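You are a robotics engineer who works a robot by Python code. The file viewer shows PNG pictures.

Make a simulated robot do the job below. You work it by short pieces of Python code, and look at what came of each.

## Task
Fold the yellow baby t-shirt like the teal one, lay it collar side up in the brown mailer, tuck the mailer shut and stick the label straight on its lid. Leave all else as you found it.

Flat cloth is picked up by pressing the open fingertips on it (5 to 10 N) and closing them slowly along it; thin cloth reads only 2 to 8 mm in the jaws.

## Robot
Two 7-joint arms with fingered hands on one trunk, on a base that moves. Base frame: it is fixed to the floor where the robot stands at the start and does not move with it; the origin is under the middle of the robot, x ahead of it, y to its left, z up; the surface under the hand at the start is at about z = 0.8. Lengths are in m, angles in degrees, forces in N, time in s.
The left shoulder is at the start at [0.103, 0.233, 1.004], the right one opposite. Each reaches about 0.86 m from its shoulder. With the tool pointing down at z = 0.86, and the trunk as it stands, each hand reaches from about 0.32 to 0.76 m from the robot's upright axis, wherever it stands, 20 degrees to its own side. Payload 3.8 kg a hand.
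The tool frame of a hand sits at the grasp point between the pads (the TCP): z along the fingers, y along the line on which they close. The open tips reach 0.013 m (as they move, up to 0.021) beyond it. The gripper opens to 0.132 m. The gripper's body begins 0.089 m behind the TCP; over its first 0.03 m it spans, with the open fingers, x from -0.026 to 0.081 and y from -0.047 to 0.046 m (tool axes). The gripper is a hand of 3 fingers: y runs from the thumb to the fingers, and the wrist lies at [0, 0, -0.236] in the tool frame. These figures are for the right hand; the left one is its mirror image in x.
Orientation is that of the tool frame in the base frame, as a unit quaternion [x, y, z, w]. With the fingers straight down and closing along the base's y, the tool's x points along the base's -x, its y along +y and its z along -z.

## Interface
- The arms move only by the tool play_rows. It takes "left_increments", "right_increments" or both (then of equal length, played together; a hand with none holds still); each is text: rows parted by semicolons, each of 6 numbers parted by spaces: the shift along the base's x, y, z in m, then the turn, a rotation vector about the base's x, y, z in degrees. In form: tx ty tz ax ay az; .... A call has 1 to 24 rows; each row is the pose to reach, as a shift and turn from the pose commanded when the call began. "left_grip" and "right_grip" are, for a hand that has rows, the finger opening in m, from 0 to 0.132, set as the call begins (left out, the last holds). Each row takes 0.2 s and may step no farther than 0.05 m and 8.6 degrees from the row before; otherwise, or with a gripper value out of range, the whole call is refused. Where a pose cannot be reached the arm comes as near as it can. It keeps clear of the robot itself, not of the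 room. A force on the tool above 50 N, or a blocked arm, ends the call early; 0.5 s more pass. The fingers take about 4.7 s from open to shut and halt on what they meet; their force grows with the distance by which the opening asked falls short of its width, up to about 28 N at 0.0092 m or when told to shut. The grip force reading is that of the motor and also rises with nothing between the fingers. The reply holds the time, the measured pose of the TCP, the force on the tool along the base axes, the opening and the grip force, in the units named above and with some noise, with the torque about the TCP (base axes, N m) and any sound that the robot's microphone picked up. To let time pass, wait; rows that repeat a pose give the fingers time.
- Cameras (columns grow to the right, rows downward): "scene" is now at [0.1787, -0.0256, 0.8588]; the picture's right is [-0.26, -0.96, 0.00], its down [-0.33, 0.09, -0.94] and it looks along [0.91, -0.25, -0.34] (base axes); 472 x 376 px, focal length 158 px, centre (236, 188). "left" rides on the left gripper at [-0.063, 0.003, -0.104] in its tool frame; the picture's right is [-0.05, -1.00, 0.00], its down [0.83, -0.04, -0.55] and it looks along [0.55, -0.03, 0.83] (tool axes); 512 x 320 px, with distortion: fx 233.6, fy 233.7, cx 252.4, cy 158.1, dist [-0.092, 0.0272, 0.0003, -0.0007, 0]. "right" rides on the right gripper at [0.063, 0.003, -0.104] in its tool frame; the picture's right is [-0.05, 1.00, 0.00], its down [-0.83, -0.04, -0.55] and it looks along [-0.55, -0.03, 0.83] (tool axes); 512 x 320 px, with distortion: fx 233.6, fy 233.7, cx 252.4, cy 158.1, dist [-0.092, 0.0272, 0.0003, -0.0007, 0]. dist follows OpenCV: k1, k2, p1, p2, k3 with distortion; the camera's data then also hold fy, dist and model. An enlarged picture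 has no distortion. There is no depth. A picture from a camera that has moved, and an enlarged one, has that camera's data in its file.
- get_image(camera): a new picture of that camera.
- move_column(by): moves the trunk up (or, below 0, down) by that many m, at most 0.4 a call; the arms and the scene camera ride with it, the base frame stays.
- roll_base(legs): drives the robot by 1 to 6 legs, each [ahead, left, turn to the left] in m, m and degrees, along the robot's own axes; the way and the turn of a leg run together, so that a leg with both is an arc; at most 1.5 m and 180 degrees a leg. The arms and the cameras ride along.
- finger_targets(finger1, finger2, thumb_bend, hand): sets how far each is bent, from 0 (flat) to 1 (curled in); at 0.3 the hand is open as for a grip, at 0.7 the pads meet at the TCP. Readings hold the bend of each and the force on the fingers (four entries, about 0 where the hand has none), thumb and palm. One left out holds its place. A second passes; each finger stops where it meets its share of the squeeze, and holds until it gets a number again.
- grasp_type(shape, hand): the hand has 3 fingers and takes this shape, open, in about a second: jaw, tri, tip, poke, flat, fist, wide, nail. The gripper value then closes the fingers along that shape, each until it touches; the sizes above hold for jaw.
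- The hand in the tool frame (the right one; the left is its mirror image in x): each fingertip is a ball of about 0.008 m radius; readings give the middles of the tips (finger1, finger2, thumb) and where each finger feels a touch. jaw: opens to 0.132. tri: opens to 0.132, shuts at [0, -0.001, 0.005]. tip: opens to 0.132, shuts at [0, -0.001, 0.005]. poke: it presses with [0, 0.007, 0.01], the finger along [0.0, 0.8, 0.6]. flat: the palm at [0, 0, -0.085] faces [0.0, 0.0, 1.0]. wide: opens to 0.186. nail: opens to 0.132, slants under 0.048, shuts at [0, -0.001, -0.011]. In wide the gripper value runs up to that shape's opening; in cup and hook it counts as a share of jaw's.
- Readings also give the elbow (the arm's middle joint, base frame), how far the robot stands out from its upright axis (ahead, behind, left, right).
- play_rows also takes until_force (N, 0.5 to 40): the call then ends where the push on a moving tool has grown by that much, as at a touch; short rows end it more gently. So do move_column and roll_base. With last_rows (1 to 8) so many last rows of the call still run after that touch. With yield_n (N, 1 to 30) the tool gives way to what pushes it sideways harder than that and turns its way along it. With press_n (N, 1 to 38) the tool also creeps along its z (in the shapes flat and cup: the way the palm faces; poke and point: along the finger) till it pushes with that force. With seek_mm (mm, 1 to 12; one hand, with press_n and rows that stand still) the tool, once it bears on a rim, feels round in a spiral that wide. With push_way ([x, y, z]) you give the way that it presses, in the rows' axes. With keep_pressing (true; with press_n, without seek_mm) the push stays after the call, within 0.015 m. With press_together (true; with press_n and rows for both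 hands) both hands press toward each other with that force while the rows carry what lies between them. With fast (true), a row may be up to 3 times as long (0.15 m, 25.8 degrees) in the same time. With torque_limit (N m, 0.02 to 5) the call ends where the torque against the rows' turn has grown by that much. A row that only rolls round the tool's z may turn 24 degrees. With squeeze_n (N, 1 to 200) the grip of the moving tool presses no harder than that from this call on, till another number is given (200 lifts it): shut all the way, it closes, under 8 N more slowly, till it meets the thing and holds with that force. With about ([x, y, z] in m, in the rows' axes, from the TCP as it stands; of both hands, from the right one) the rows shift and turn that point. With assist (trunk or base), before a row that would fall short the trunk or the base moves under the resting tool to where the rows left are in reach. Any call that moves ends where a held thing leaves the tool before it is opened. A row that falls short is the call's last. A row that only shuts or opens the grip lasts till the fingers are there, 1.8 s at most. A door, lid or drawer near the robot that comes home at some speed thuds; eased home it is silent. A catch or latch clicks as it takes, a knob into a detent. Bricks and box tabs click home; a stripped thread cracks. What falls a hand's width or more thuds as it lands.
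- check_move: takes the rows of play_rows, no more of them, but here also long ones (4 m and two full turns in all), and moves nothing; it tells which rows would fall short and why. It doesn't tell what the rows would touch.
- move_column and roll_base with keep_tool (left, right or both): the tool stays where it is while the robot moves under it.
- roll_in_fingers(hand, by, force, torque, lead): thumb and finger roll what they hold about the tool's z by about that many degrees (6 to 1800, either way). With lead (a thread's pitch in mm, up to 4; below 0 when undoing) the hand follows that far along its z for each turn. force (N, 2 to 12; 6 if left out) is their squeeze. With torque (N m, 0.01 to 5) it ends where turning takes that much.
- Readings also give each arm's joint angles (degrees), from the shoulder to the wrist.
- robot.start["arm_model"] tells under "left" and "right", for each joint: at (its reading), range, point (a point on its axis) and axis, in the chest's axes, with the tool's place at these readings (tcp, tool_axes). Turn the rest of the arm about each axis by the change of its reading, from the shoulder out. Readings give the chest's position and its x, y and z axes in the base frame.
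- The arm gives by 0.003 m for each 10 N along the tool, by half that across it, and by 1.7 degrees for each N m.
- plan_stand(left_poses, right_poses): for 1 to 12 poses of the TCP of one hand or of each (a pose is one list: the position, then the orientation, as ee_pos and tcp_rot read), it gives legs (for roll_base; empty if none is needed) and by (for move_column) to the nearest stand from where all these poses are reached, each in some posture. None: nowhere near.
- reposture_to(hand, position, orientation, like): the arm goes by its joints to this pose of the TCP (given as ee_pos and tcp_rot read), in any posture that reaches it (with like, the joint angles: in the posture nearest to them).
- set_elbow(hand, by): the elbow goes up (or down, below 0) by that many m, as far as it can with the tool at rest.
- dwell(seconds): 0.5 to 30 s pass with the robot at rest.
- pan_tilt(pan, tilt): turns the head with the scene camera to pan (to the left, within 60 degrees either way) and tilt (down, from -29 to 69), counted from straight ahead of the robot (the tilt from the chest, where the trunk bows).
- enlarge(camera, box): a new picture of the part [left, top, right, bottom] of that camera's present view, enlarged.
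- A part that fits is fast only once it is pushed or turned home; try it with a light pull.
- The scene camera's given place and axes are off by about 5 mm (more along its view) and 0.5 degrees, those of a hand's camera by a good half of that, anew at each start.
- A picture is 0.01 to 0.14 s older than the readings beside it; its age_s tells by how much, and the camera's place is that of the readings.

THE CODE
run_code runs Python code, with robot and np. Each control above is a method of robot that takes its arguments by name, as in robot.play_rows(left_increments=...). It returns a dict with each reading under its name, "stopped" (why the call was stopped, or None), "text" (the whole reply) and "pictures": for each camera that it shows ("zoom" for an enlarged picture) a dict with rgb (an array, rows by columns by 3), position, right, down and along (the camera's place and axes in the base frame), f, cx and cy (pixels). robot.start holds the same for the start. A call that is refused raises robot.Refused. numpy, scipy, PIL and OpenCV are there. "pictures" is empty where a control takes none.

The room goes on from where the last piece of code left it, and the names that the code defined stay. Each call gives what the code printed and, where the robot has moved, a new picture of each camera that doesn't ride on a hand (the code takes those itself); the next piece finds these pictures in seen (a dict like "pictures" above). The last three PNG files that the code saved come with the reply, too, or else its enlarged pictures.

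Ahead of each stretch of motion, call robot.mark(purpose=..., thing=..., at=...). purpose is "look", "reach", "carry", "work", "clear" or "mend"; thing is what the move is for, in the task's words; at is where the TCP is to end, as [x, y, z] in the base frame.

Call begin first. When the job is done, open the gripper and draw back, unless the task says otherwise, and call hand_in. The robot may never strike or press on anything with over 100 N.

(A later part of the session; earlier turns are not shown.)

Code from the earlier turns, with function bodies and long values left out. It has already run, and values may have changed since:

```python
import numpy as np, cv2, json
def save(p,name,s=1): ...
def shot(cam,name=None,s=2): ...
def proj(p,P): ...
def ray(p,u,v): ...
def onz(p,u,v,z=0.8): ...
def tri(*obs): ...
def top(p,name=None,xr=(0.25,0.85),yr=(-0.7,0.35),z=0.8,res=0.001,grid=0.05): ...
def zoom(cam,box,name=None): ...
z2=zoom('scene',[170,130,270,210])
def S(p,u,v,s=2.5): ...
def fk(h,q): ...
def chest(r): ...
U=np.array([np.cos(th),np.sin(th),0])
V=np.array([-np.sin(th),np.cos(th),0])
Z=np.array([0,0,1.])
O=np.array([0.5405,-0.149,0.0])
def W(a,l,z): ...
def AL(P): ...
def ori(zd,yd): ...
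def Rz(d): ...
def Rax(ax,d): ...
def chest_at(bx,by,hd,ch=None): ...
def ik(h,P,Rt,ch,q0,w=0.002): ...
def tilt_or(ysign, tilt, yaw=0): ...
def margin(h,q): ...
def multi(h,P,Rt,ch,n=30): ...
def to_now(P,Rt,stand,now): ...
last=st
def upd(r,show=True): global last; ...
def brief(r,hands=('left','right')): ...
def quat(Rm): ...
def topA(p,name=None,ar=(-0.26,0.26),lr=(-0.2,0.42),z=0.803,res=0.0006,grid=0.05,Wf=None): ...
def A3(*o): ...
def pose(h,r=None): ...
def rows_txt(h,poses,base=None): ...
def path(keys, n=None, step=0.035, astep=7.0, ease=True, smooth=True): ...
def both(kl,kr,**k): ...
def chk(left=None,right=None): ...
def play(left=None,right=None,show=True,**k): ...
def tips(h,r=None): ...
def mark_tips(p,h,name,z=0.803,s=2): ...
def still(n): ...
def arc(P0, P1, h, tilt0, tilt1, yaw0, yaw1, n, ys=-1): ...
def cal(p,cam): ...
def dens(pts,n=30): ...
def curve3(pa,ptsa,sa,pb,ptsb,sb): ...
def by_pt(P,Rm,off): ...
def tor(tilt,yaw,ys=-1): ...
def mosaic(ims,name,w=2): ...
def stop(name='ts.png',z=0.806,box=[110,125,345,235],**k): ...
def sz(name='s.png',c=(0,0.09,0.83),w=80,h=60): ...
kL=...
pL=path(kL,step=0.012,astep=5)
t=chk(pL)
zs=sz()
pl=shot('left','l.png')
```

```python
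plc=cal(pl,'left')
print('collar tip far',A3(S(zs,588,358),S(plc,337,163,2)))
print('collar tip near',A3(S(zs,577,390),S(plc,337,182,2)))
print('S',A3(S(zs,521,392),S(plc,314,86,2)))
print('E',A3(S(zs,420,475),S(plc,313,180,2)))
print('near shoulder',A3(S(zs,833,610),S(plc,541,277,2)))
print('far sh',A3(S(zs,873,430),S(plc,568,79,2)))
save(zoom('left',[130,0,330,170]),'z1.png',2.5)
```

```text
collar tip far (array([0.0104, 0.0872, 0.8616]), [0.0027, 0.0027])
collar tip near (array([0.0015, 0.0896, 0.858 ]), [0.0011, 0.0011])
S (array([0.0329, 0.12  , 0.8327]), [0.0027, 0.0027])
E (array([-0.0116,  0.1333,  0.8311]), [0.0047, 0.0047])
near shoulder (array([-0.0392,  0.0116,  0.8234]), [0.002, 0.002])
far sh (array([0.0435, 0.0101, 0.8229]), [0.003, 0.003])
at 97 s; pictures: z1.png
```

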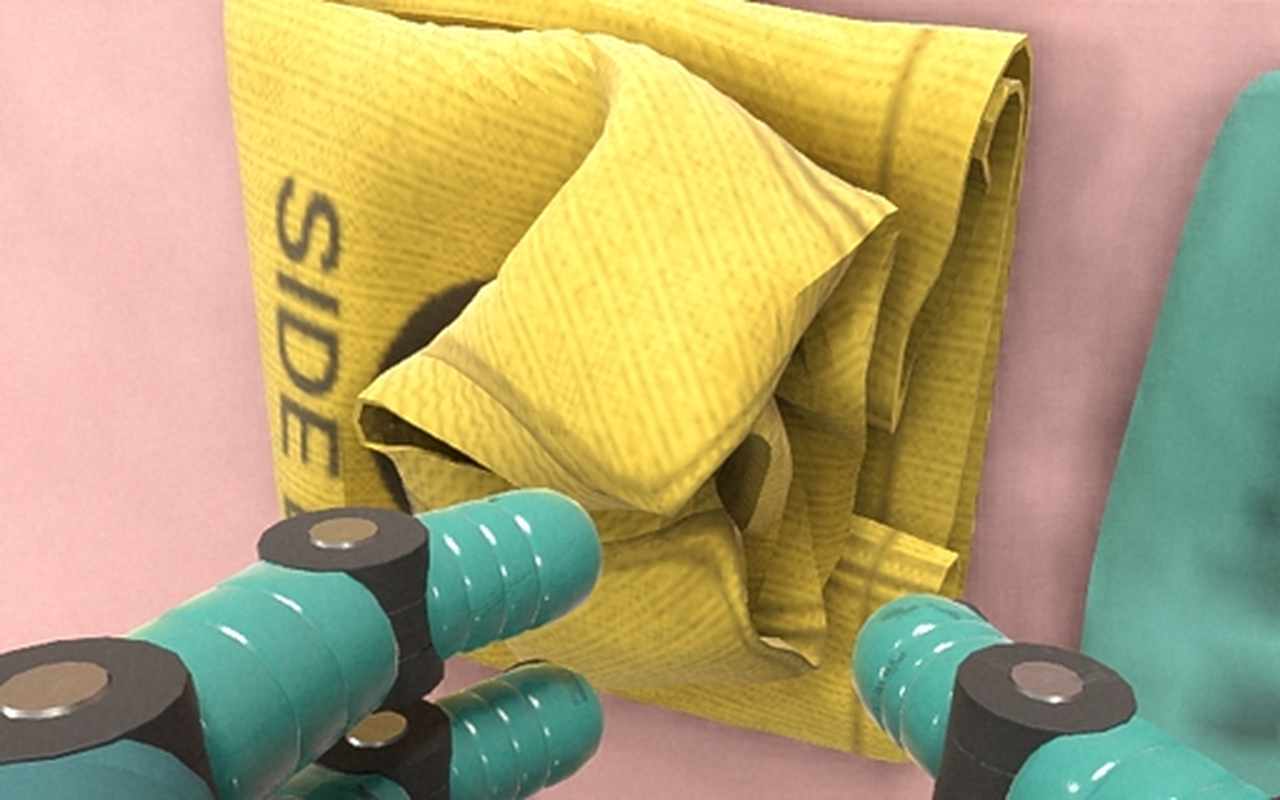

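```python
def lean(yd,toward,deg):
    # fingers down, closing along yd, then leaning so that they point toward 'toward' by deg
    return Rax(np.cross(-Z,toward),deg)@ori(-Z,yd)
RH=lean(U,-V,25)
kL=[pose('left'),(W(0.004,0.08,0.91),lean(Rz(45)@U,-V,5)),(W(0.005,0.135,0.875),RH),(W(0.005,0.122,0.849),RH)]
pL=path(kL,astep=8);print(len(pL));t=chk(pL)
robot.mark(purpose="work",thing="yellow t-shirt, spread the shoulders flat",at=W(0.004,0.0,0.843).tolist())
if 'every row is in reach' in t:
    play(pL,left_grip=0.014)
    play(path([pose('left'),(W(0.005,0.098,0.8455),RH),(W(0.005,0.078,0.843),RH)],step=0.012),show=True)
    zs=sz();pl=shot('left','l.png')
```

```text
16
every row is in reach
left fingertips at the last pose, as now bent (base frame): [[0.583, -0.045, 0.849], [0.586, -0.023, 0.839], [0.538, -0.027, 0.845]]
t 100.2 stopped: None | base [0.0924, -0.1211, -7.7] chest [0.076, -0.1173, 1.1808]
  left [0.562, -0.0288, 0.8487] AL [0.005  0.122  0.8487] F [-0.7, -1.2, -0.4] w 0.0133 gf 0.2 ff [0.0, 0.0, 0.0, 0.0, 0.0, 0.1] q [78, 64, -86, 99, -75, 50, -138]
  right [0.3369, -0.3919, 0.9603] AL [-0.1688 -0.2683  0.9603] F [-0.5, 3.6, -1.9] w 0.0391 gf 0.0 ff [0.0, 0.0, 0.0, 0.0, 0.0, 0.0] q [79, 85, -68, 143, 93, -82, -128]
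  > left joints allow a turn about the tool's z of: [30.0, -360.0]
t 101.6 stopped: None | base [0.0924, -0.1211, -7.7] chest [0.0758, -0.1172, 1.1808]
  left [0.5559, -0.072, 0.8432] AL [0.0048 0.0784 0.8432] F [-0.9, -1.0, -0.2] w 0.0133 gf 0.0 ff [0.0, 0.0, 0.0, 0.0, 0.0, 0.0] q [80, 58, -87, 99, -80, 49, -130]
  right [0.3368, -0.3919, 0.9602] AL [-0.1689 -0.2683  0.9602] F [-0.8, 3.5, -1.9] w 0.0391 gf 0.0 ff [0.1, 0.1, 0.0, 0.0, 0.0, 0.0] q [79, 85, -68, 143, 93, -82, -128]
  > left joints allow a turn about the tool's z of: [40.0, -360.0]
at 102 s; pictures: scene, s.png, l.png
```

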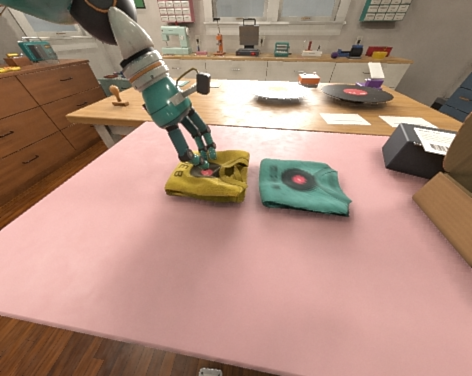

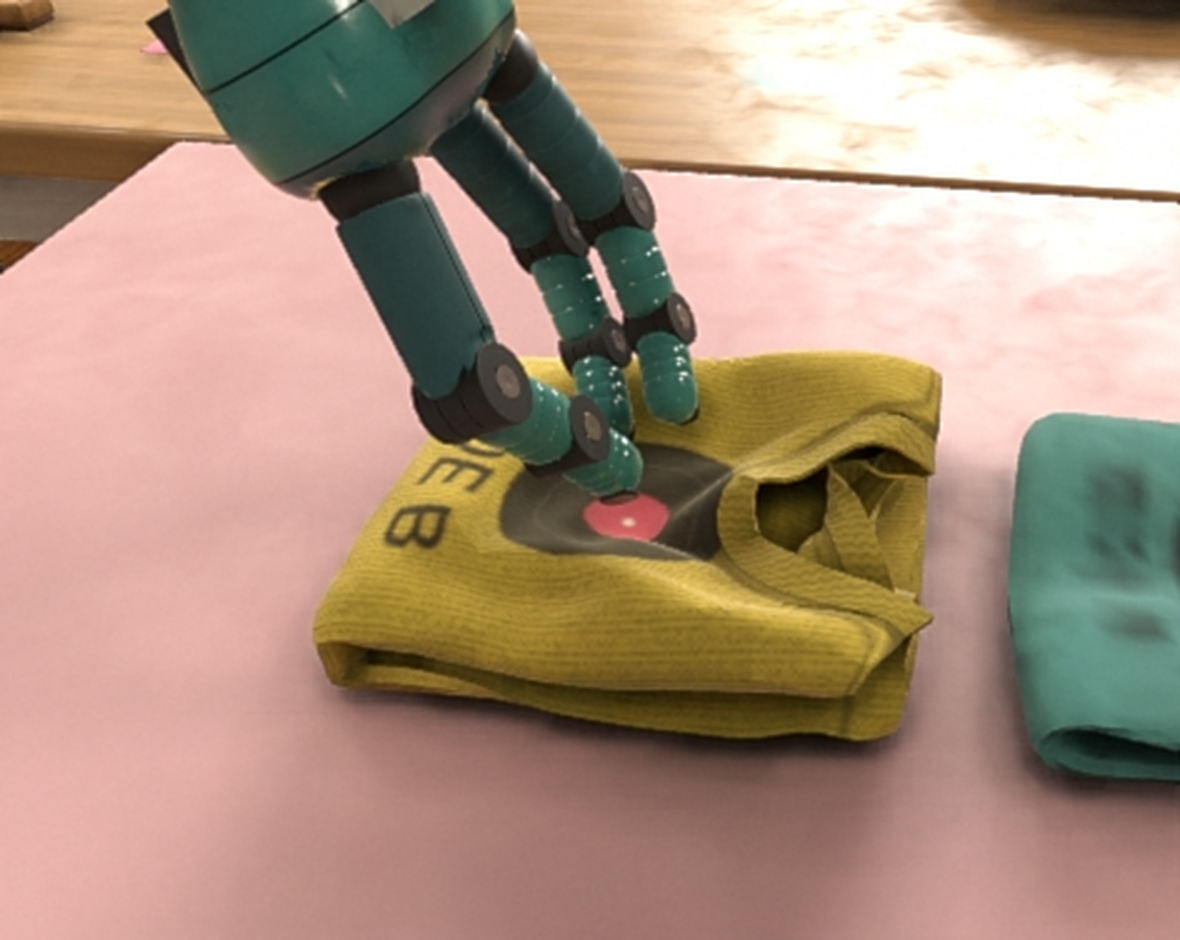

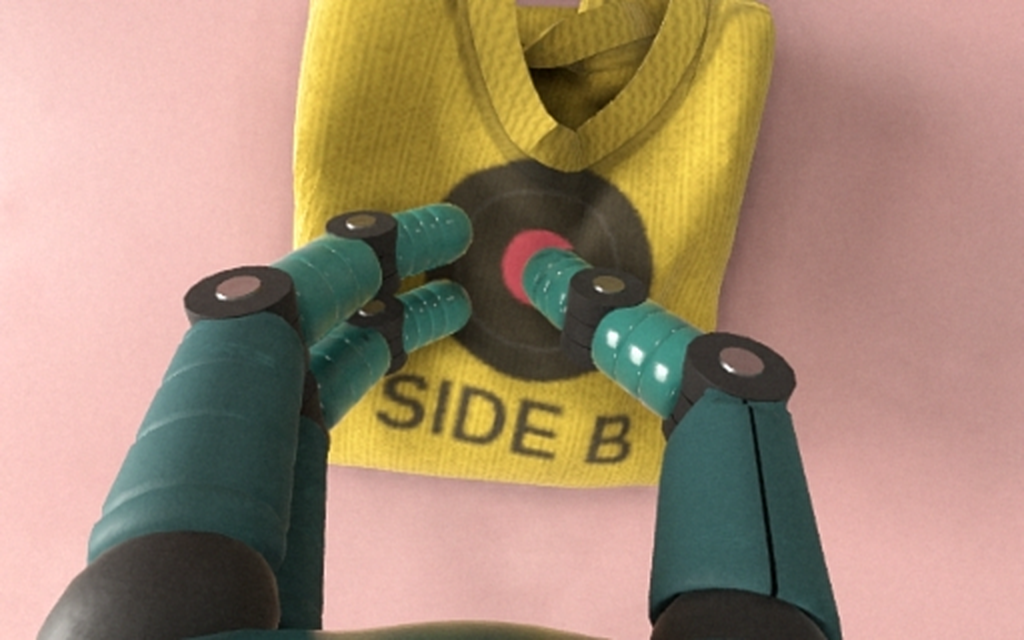

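```python
ps=shot('scene');zs=sz('s.png',c=(0,-0.03,0.82),w=110,h=70)
topA(zs,'ts.png',ar=(-0.12,0.14),lr=(-0.23,0.2),z=0.822,res=0.0004)
topA(plc:=cal(pl,'left'),'tl.png',ar=(-0.12,0.14),lr=(-0.05,0.2),z=0.82,res=0.0004)
```

```text
at 102 s; pictures: s.png, ts.png, tl.png
```

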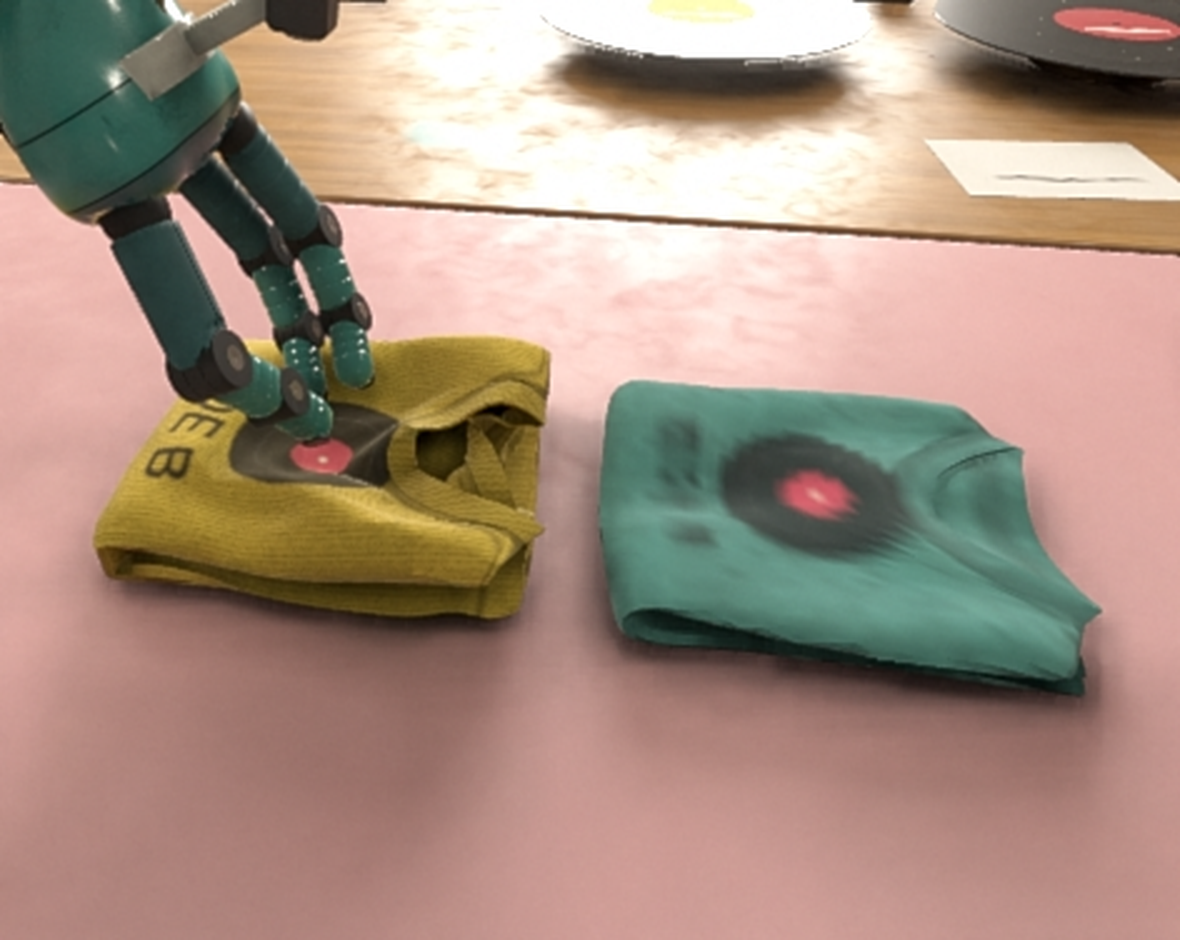

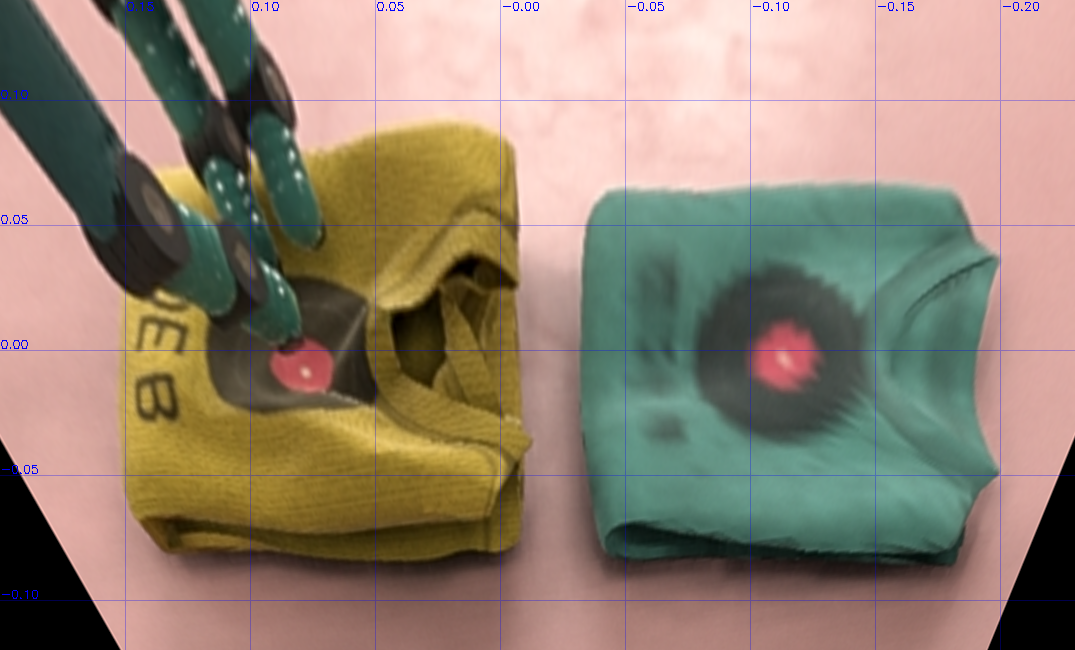

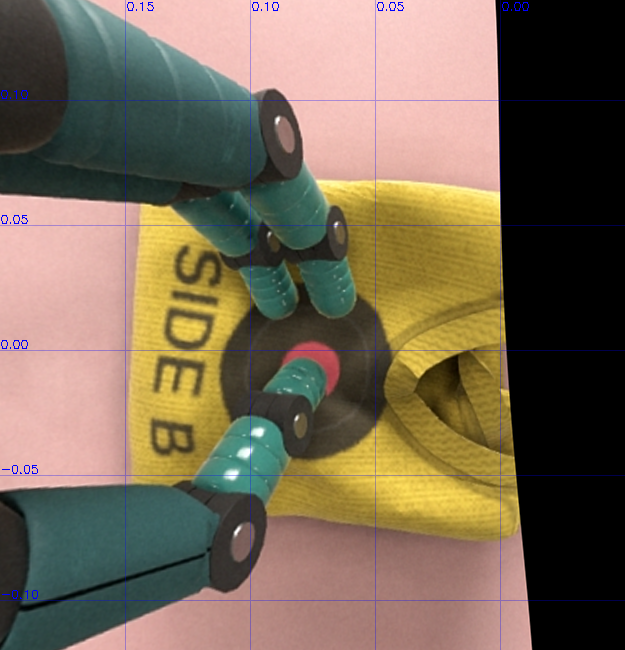

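```python
RgL=lean(V,-U,9);RgR=lean(V,U,9)
GL=W(0.046,0.134,0.822);GR=W(-0.042,0.134,0.822)
kL=[pose('left'),(W(0.015,0.095,0.875),lean(Rz(20)@U,-V,15)),(W(0.046,0.134,0.868),RgL)]
kR=[pose('right'),(W(-0.08,-0.10,0.93),tor(0,-25)),(W(-0.055,0.06,0.895),lean(Rz(12)@V,U,7)),(W(-0.042,0.134,0.868),RgR)]
n=20
pR=path(kR,n=n);pL=path(kL,n=14);pL=pL+[pL[-1]]*(n-14)
t=chk(pL+[(GL,RgL)],pR+[(GR,RgR)])
ch=chest(last)
for h,P,Rm,q0 in(('left',GL,RgL,[83,63,-78,98,-85,82,-38]),('right',GR,RgR,[83,25,-80,80,80,-80,-20])):
    q,e,ea,pts=ik(h,P,Rm,ch,q0);print(q.round(),e,[AL(p).round(3) for p in pts[3:6]])
```

```text
every row is in reach
left fingertips at the last pose, as now bent (base frame): [[0.617, -0.009, 0.815], [0.594, -0.006, 0.819], [0.602, -0.039, 0.818]]
right fingertips at the last pose, as now bent (base frame): [[0.51, 0.019, 0.814], [0.533, 0.016, 0.819], [0.514, -0.039, 0.818]]
[ 81.  43. -81.  75. -87.  80. -43.] 4.938910966115371e-06 [array([-0.128,  0.329,  1.14 ]), array([-0.046,  0.28 ,  1.111]), array([0.083, 0.134, 1.056])]
[ 89.   1. -82.  68.  71. -79.  -2.] 2.827320423918298e-06 [array([-0.129, -0.155,  1.116]), array([-0.093, -0.064,  1.093]), array([-0.079,  0.134,  1.055])]
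at 102 s; pictures: scene
```

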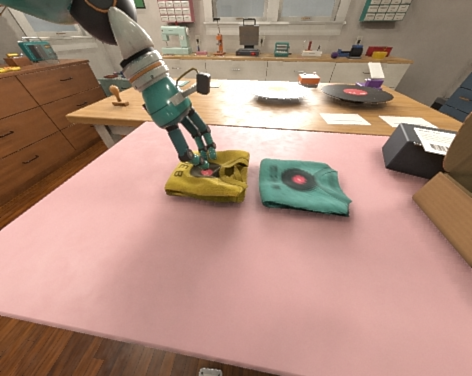

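```python
robot.mark(purpose="reach",thing="folded yellow t-shirt, both corners of the fold",at=GL.tolist())
play(pL,pR,left_grip=0.03,right_grip=0.03)
pl=shot('left');pr=shot('right');mark_tips(cal(pl,'left'),'left','l.png',z=0.815);mark_tips(cal(pr,'right'),'right','r.png',z=0.815);zs=sz(c=(0,0.11,0.86),w=90,h=80)
```

```text
t 106.2 stopped: None | base [0.0924, -0.121, -7.7] chest [0.0757, -0.1171, 1.181]
  left [0.6042, -0.0227, 0.868] AL [0.046  0.1338 0.868 ] F [0.1, 0.5, 0.2] w 0.0287 gf 0.1 ff [0.1, 0.1, 0.0, 0.1, 0.1, 0.1] q [95, 46, -99, 78, -72, 73, -43]
  right [0.5161, -0.0103, 0.8677] AL [-0.043   0.1341  0.8677] F [0.3, 0.1, -0.3] w 0.0302 gf 0.0 ff [0.0, 0.1, 0.1, 0.0, 0.0, 0.0] q [91, 2, -77, 72, 71, -85, -2]
  > left joints allow a turn about the tool's z of: [130.0, -240.0]
  > right joints allow a turn about the tool's z of: [200.0, -170.0]
at 106 s; pictures: scene, l.png, r.png, s.png
```

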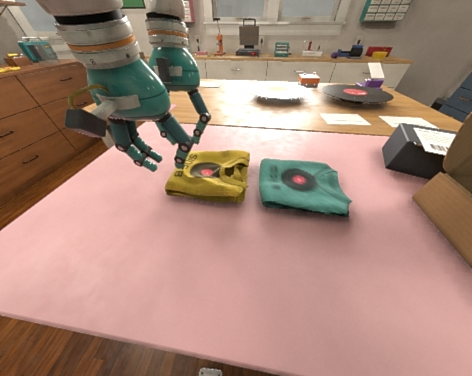

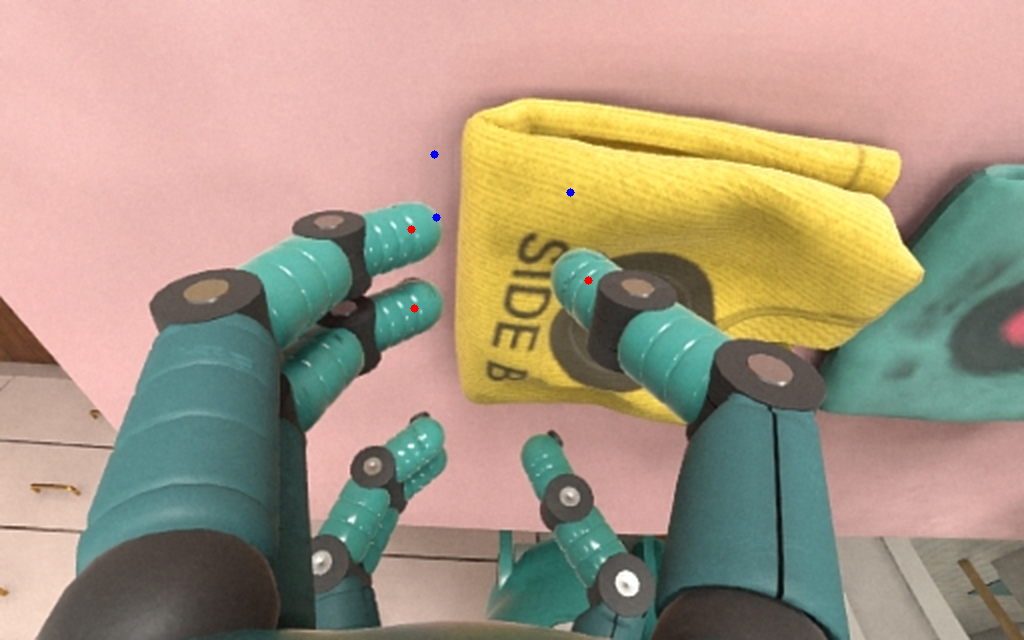

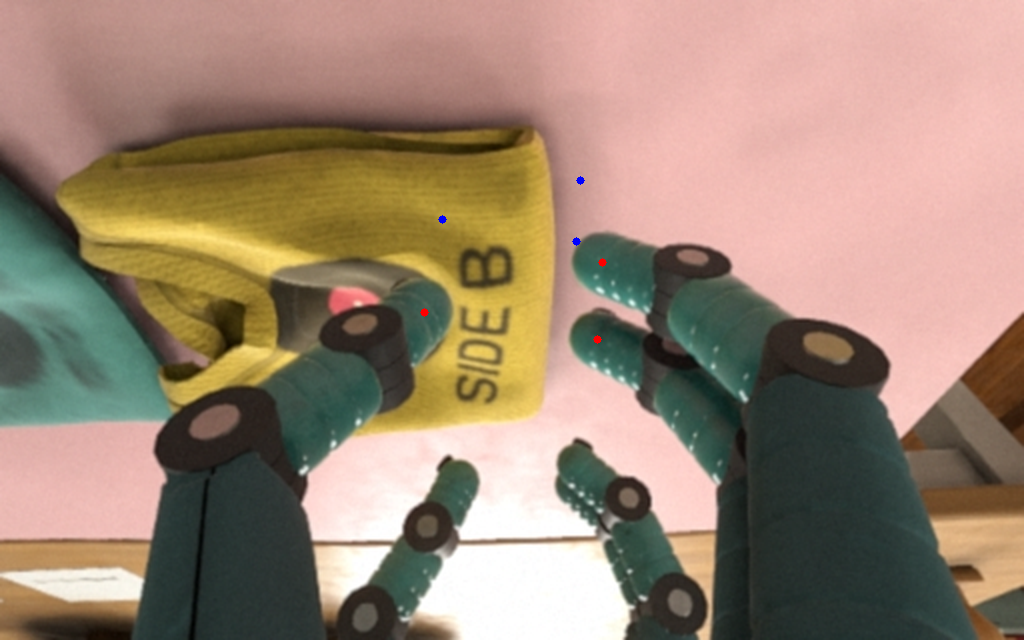

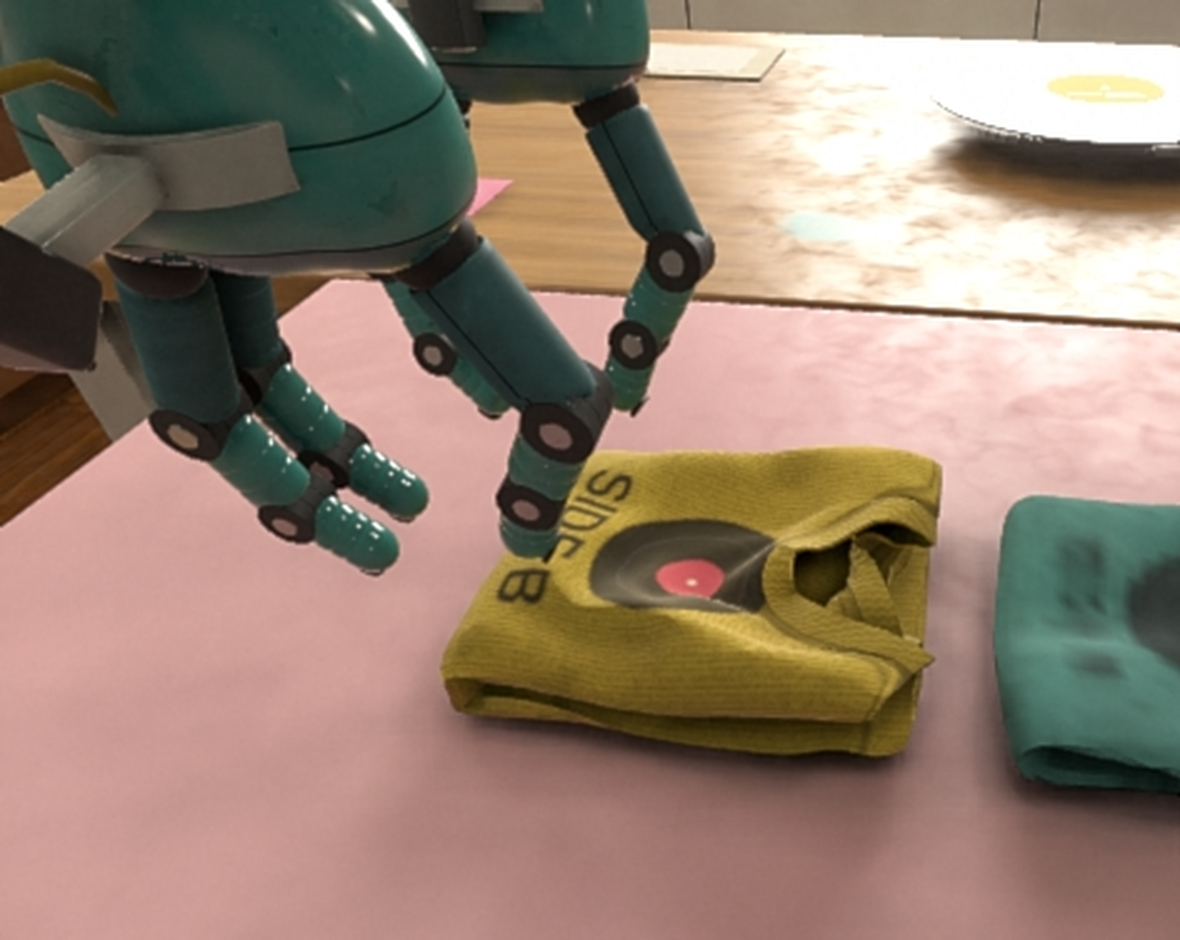

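```python
GL=W(0.047,0.133,0.8205);GR=W(-0.044,0.133,0.8195)
pL,pR=both([pose('left'),(GL,RgL)],[pose('right'),(GR,RgR)],step=0.015)
play(pL,pR,show=False)
upd(robot.play_rows(left_increments=still(3),right_increments=still(3),press_n=5))
upd(robot.play_rows(left_increments=still(2),right_increments=still(2),press_n=5,left_grip=0,right_grip=0))
pl=shot('left','l.png');pr=shot('right','r.png');zs=sz(c=(0,0.11,0.84),w=80,h=60)
```

```text
t 108.3 stopped: None | base [0.0924, -0.121, -7.7] chest [0.0753, -0.1172, 1.1809]
  left [0.6051, -0.0239, 0.8192] AL [0.047  0.1327 0.8192] F [0.4, 1.1, 3.4] w 0.029 gf 0.1 ff [0.0, 0.1, 0.1, 0.0, 0.1, 0.1] q [90, 42, -99, 74, -74, 70, -45]
  right [0.5158, -0.0118, 0.8188] AL [-0.0431  0.1326  0.8188] F [0.9, 0.3, 3.3] w 0.0307 gf 0.0 ff [0.1, 0.1, 0.0, 0.0, 0.0, 0.0] q [87, 1, -80, 69, 67, -80, -3]
  > left joints allow a turn about the tool's z of: [120.0, -240.0]
  > right joints allow a turn about the tool's z of: [200.0, -170.0]
t 111.0 stopped: None | base [0.0924, -0.1211, -7.7] chest [0.0753, -0.1174, 1.1808]
  left [0.6042, -0.024, 0.8191] AL [0.0461 0.1325 0.8191] F [-0.8, -0.3, 4.0] w 0.0032 gf 28.6 ff [0.1, 0.0, 0.0, 0.0, 0.1, 0.0] q [90, 42, -99, 74, -74, 70, -45]
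  right [0.5158, -0.0122, 0.8187] AL [-0.043   0.1322  0.8187] F [0.9, -0.1, 4.2] w 0.0046 gf 27.9 ff [0.0, 0.1, 0.1, 0.0, 0.1, 0.1] q [87, 1, -80, 69, 67, -80, -3]
  > left joints allow a turn about the tool's z of: [120.0, -240.0]
  > right joints allow a turn about the tool's z of: [200.0, -170.0]
at 111 s; pictures: scene, l.png, r.png, s.png
```

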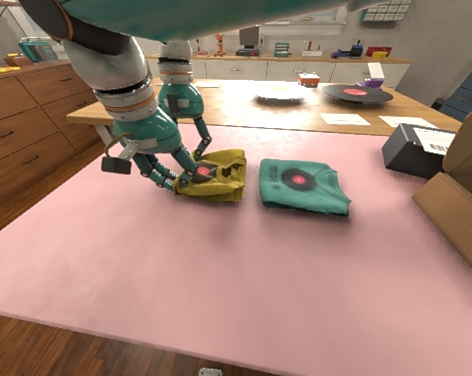

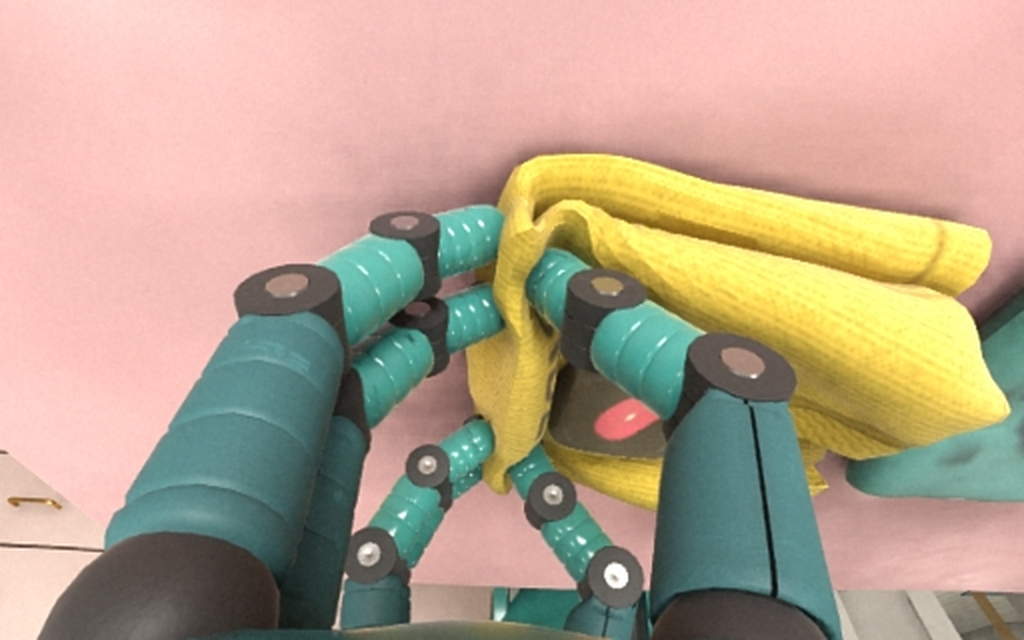

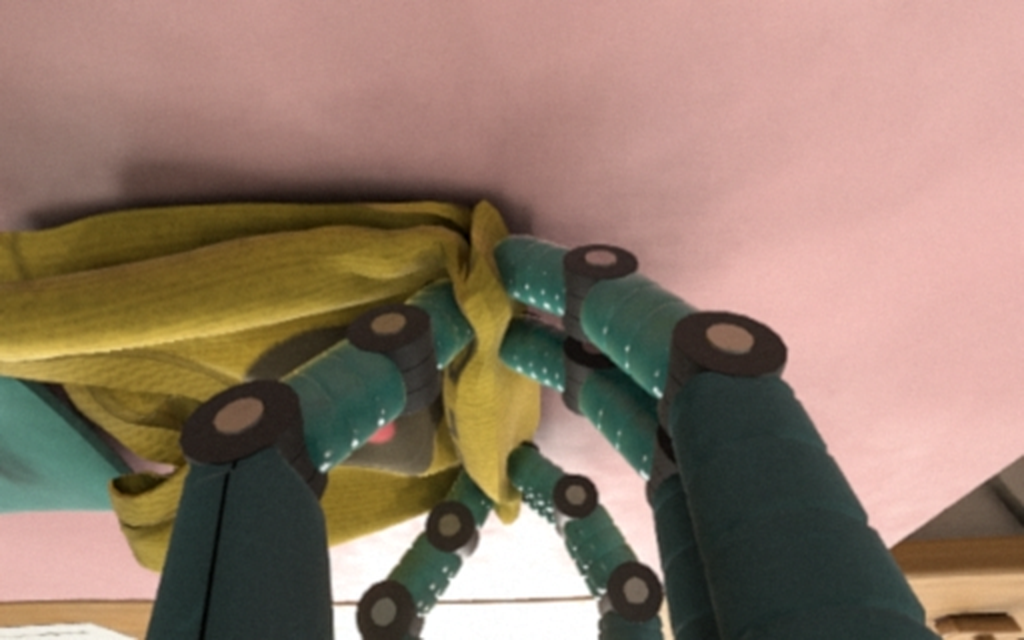

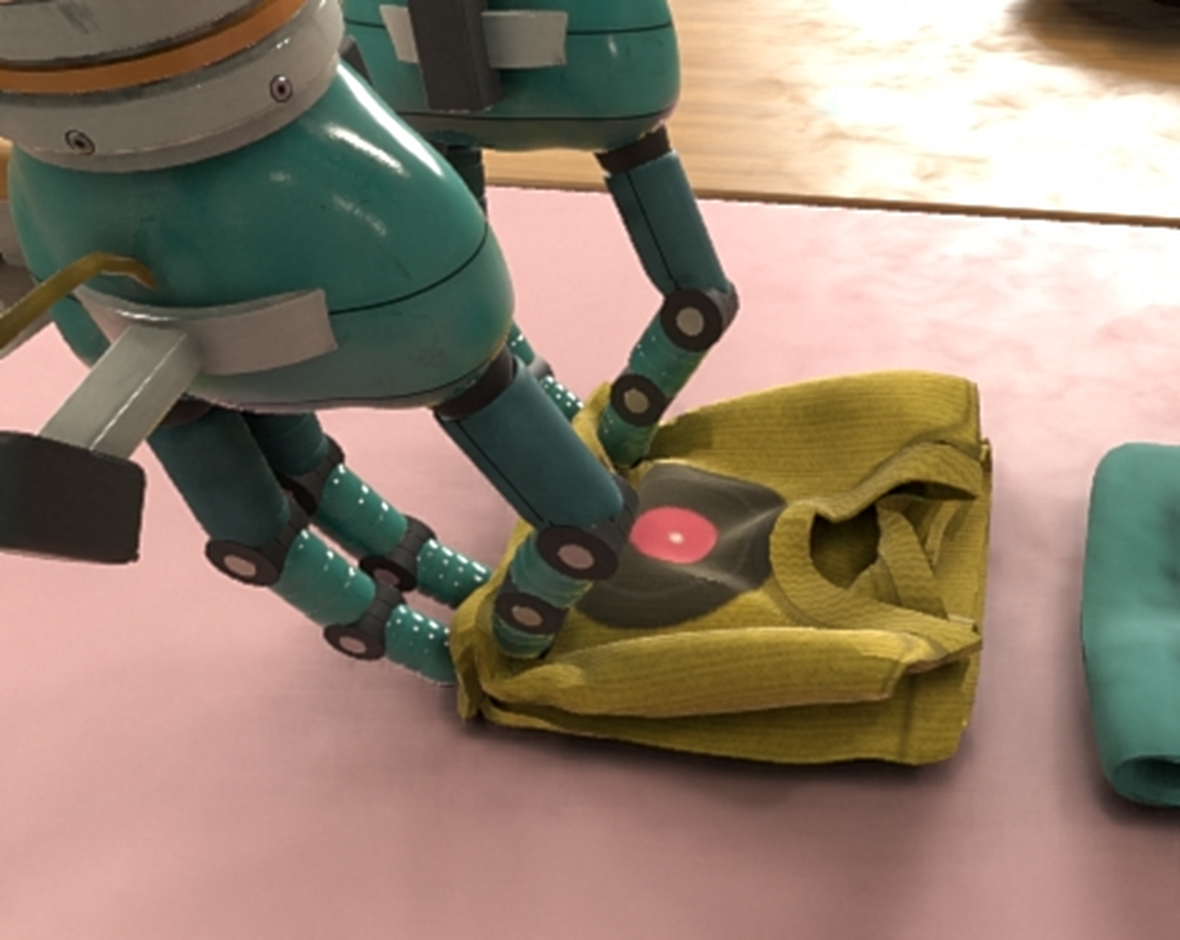

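```python
PL0,RL0=pose('left');PR0,RR0=pose('right');C0=(PL0+PR0)/2
def pair(C,yaw,pitch=0):
    # pitch>0: fingers point toward the fold side (away from the packet)
    Rm=Rz(yaw)@Rax(U,pitch)
    return (C+Rm@(PL0-C0),Rm@RL0),(C+Rm@(PR0-C0),Rm@RR0)
def pair_path(keys,n):
    from scipy.interpolate import PchipInterpolator
    K=np.array([np.r_[k[0],k[1],k[2]] for k in keys],float)
    d=[max(np.linalg.norm(K[i+1,:3]-K[i,:3])/0.025,abs(K[i+1,3]-K[i,3])/7,abs(K[i+1,4]-K[i,4])/7,1e-3) for i in range(len(K)-1)]
    s=np.r_[0,np.cumsum(d)];t=np.arange(1,n+1)/n;t=0.7*t+0.3*(3*t*t-2*t**3)
    X=PchipInterpolator(s,K)(t*s[-1]);ps_=[pair(x[:3],x[3],x[4]) for x in X]
    return [p[0] for p in ps_],[p[1] for p in ps_]
keys=[(C0,0,0),(W(0.001,0.118,0.88),0,4),(W(0.0,0.075,0.94),0,10),(W(-0.005,0.05,0.985),5,14),(W(-0.055,-0.02,1.015),90,14)]
pL,pR=pair_path(keys,23);t=chk(pL,pR)
print(AL(pL[-1][0]),pL[-1][1][:,2]@U)
robot.mark(purpose="carry",thing="folded yellow t-shirt to the brown mailer",at=W(-0.155,-0.41,0.825).tolist())
if 'every row is in reach' in t:
    play(pL,pR)
    pl=shot('left','l.png');pr=shot('right','r.png');ps=shot('scene','s.png',2.5)
```

```text
every row is in reach
left fingertips at the last pose, as now bent (base frame): [[0.484, -0.105, 1.007], [0.485, -0.129, 1.011], [0.503, -0.119, 1.006]]
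right fingertips at the last pose, as now bent (base frame): [[0.473, -0.215, 1.007], [0.477, -0.192, 1.011], [0.493, -0.206, 1.006]]
[-0.0551  0.0246  1.0152] -0.23520462688768556
t 116.0 stopped: None | base [0.0924, -0.1211, -7.7] chest [0.0764, -0.1171, 1.1805]
  left [0.4893, -0.1169, 1.0129] AL [-0.0551  0.0249  1.0129] F [0.9, 0.7, 0.5] w 0.0017 gf 27.9 ff [0.0, 0.0, 0.0, 0.1, 0.0, 0.0] q [117, 50, -103, 99, -49, 68, 60]
  right [0.4776, -0.2047, 1.0131] AL [-0.0548 -0.0637  1.0131] F [-0.8, 4.6, -1.5] w 0.0038 gf 28.3 ff [0.1, 0.0, 0.0, 0.0, 0.0, 0.0] q [85, 40, -56, 96, 103, -99, -104]
  > left joints allow a turn about the tool's z of: [240.0, -150.0]
  > right joints allow a turn about the tool's z of: [310.0, -70.0]
at 118 s; pictures: scene, l.png, r.png, s.png
```

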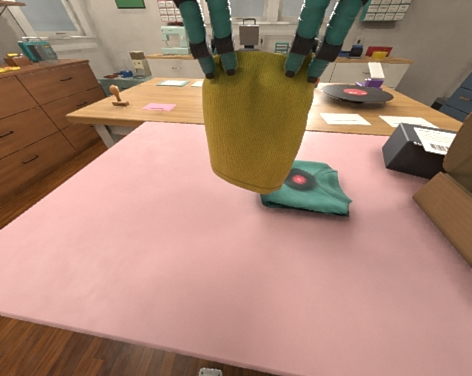

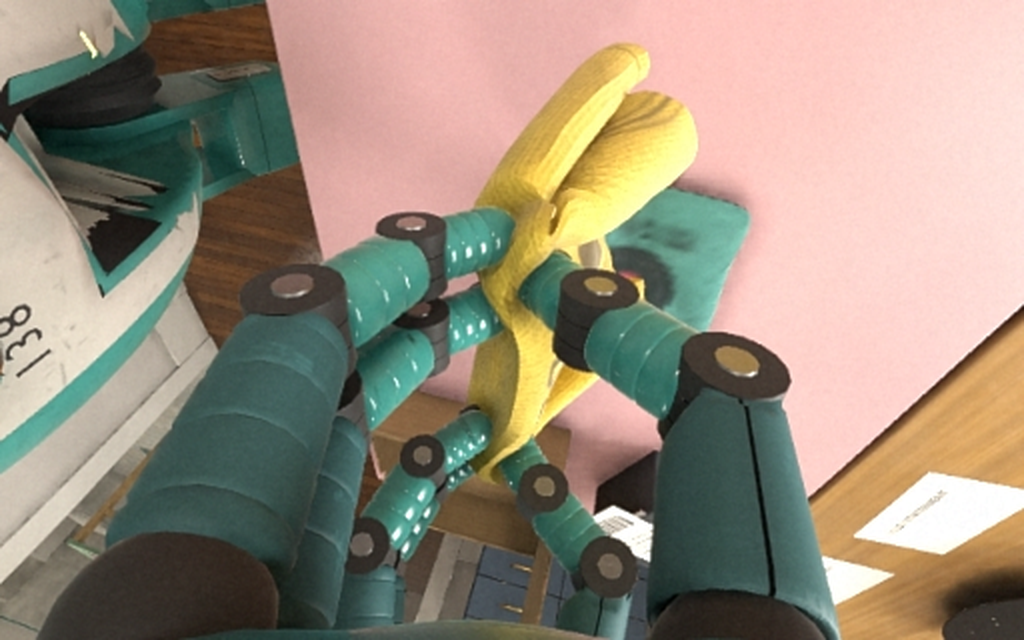

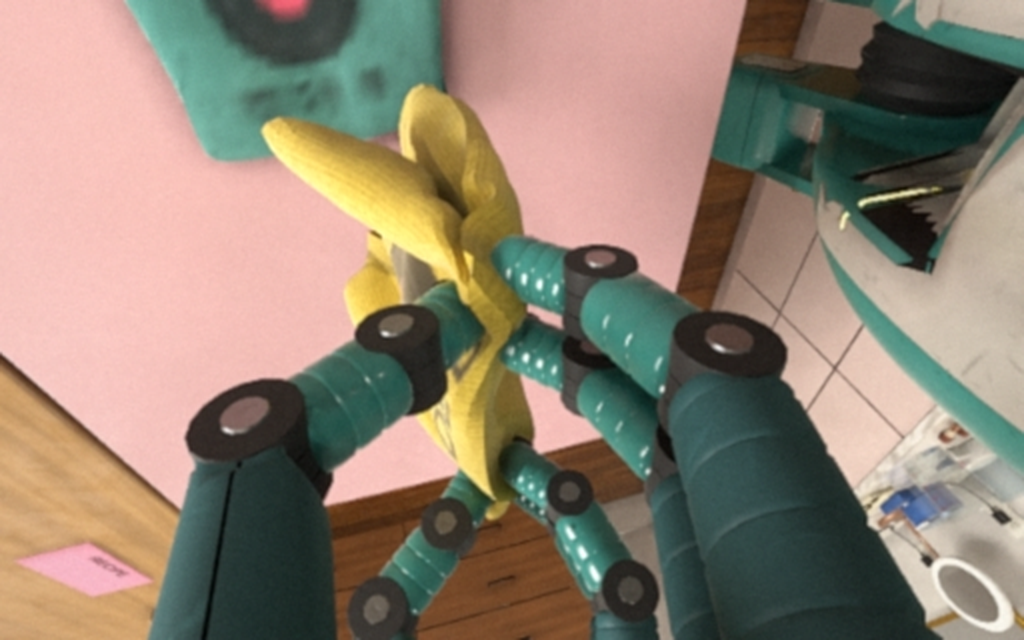

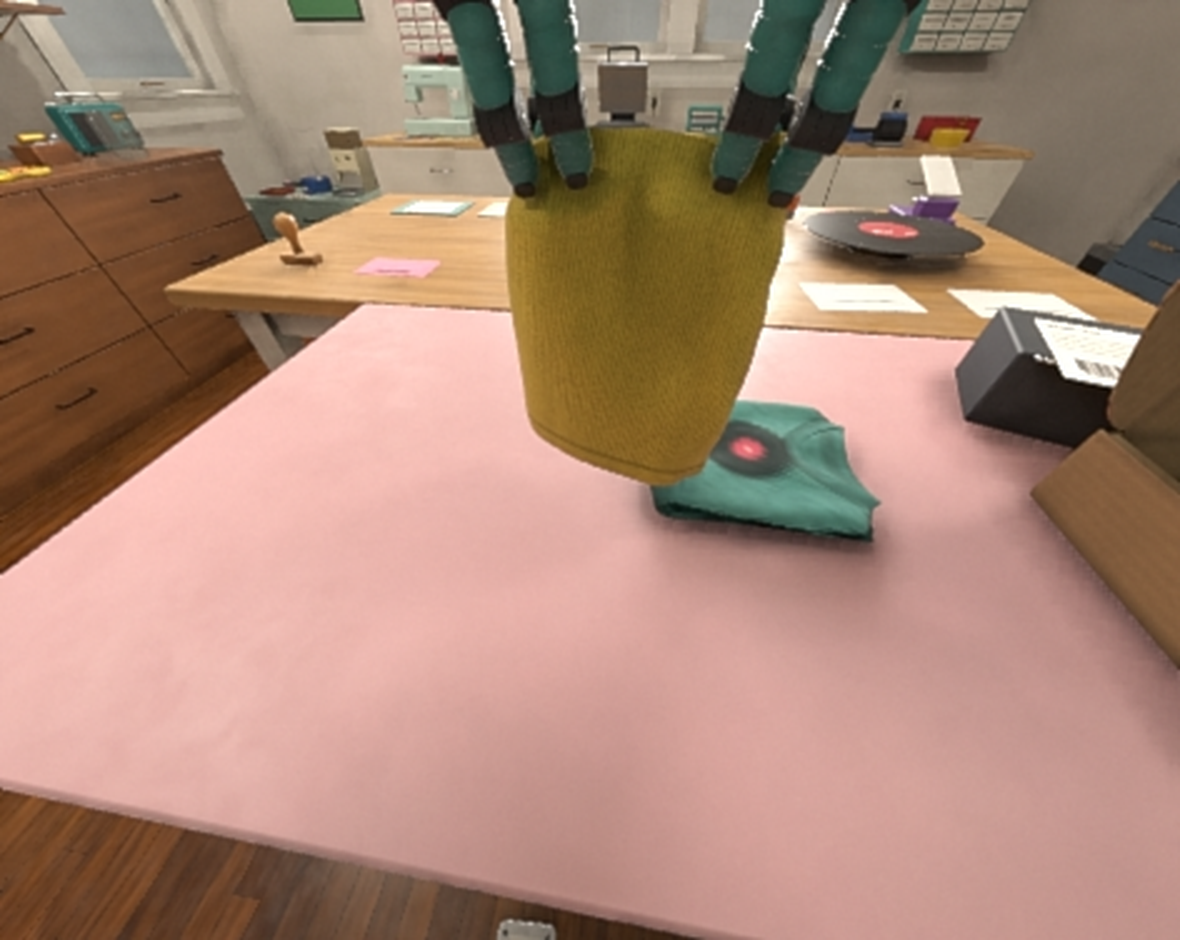

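```python
plc=cal(pl,'left');prc=cal(pr,'right')
print('hem right corner',A3(S(ps,700,470),S(prc,420,86,2)))
print('hem left corner',A3(S(ps,528,420),S(plc,642,48,2)))
for a in(-0.045,-0.03,-0.015):
    o,d=ray(*S(ps,660,485));P=o+d*((a-(o-O)@U)/(d@U));print(AL(P))
zlab1=zoom('scene',[375,110,472,190]);save(zlab1,'z1.png',2.5)
zlab0=z2
```

```text
hem right corner (array([-0.0517, -0.0719,  0.8378]), [0.0031, 0.0031])
hem left corner (array([-0.0296,  0.0562,  0.8555]), [0.004, 0.004])
[-0.045  -0.0438  0.8132]
[-0.03   -0.0455  0.7974]
[-0.015  -0.0472  0.7817]
at 118 s; pictures: z1.png
```

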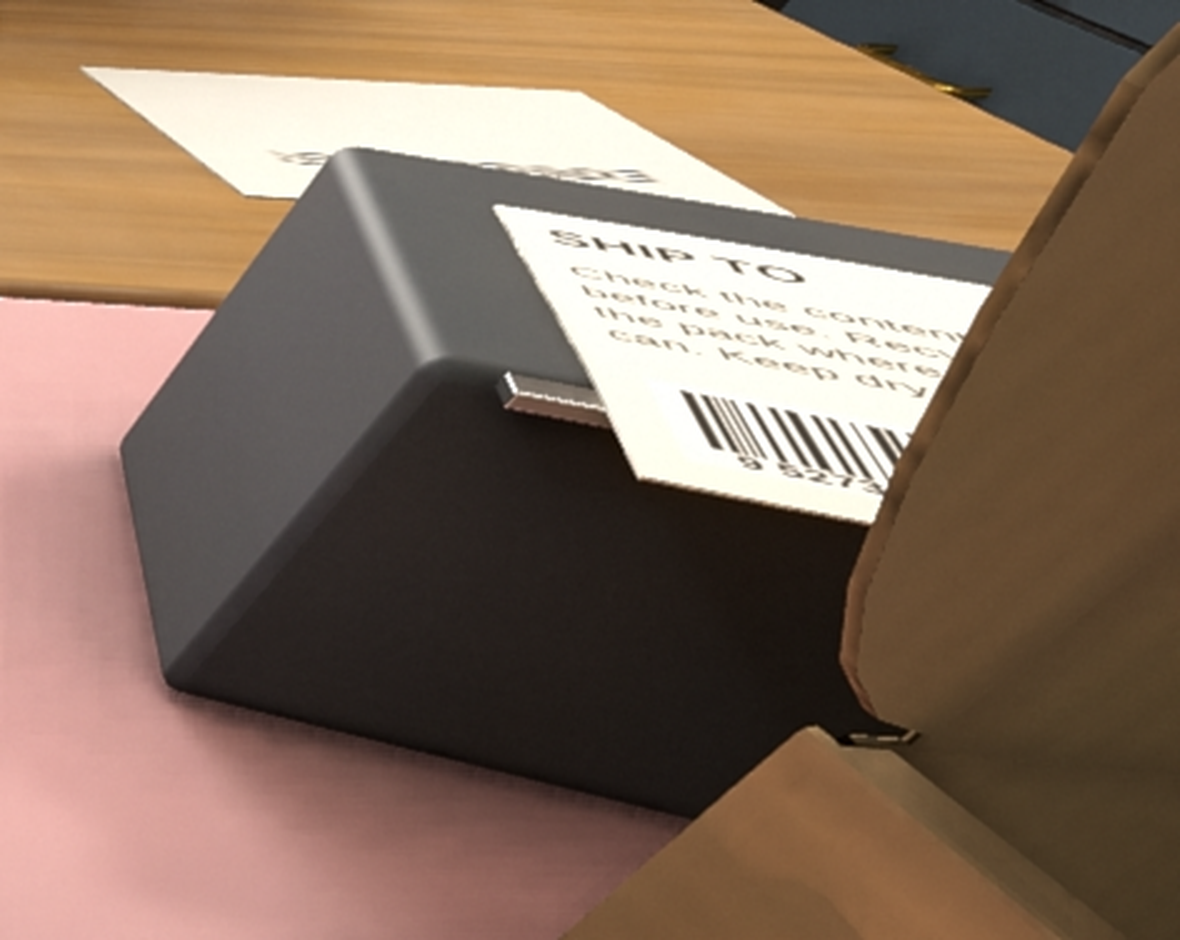

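```python
pL,pR=pair_path([(W(-0.055,-0.02,1.013),90,14),(W(-0.058,-0.03,1.063),90,14)],3)
play(pL,pR,show=False)
B=AL(np.r_[last['robot x, y, heading'][:2],0]);print(B)
tgt=np.array([-0.54,-0.455]);d=tgt-B[:2]
upd(robot.roll_base(legs=[[float(d[0])*0.8,float(d[1])*0.4,0],[float(d[0])*0.2,float(d[1])*0.6,0]]))
upd(robot.pan_tilt(pan=0,tilt=40),False)
ps=shot('scene','s.png',2.5);pl=shot('left','l.png');pr=shot('right','r.png')
```

```text
[-0.4478 -0.0331  0.    ]
t 124.0 stopped: None | base [-0.0596, -0.5251, -7.7] chest [-0.072, -0.5217, 1.1807]
  left [0.337, -0.5317, 1.0632] AL [-0.1497 -0.4068  1.0632] F [0.9, 0.8, 0.4] w 0.0017 gf 27.7 ff [0.0, 0.0, 0.0, 0.0, 0.0, 0.0] q [121, 50, -100, 97, -46, 74, 61]
  right [0.3247, -0.62, 1.0627] AL [-0.1499 -0.4959  1.0627] F [-0.4, 4.6, -1.6] w 0.0038 gf 27.9 ff [0.0, 0.0, 0.0, 0.0, 0.1, 0.0] q [89, 42, -52, 96, 107, -103, -102]
at 126 s; pictures: scene, s.png, l.png, r.png
```

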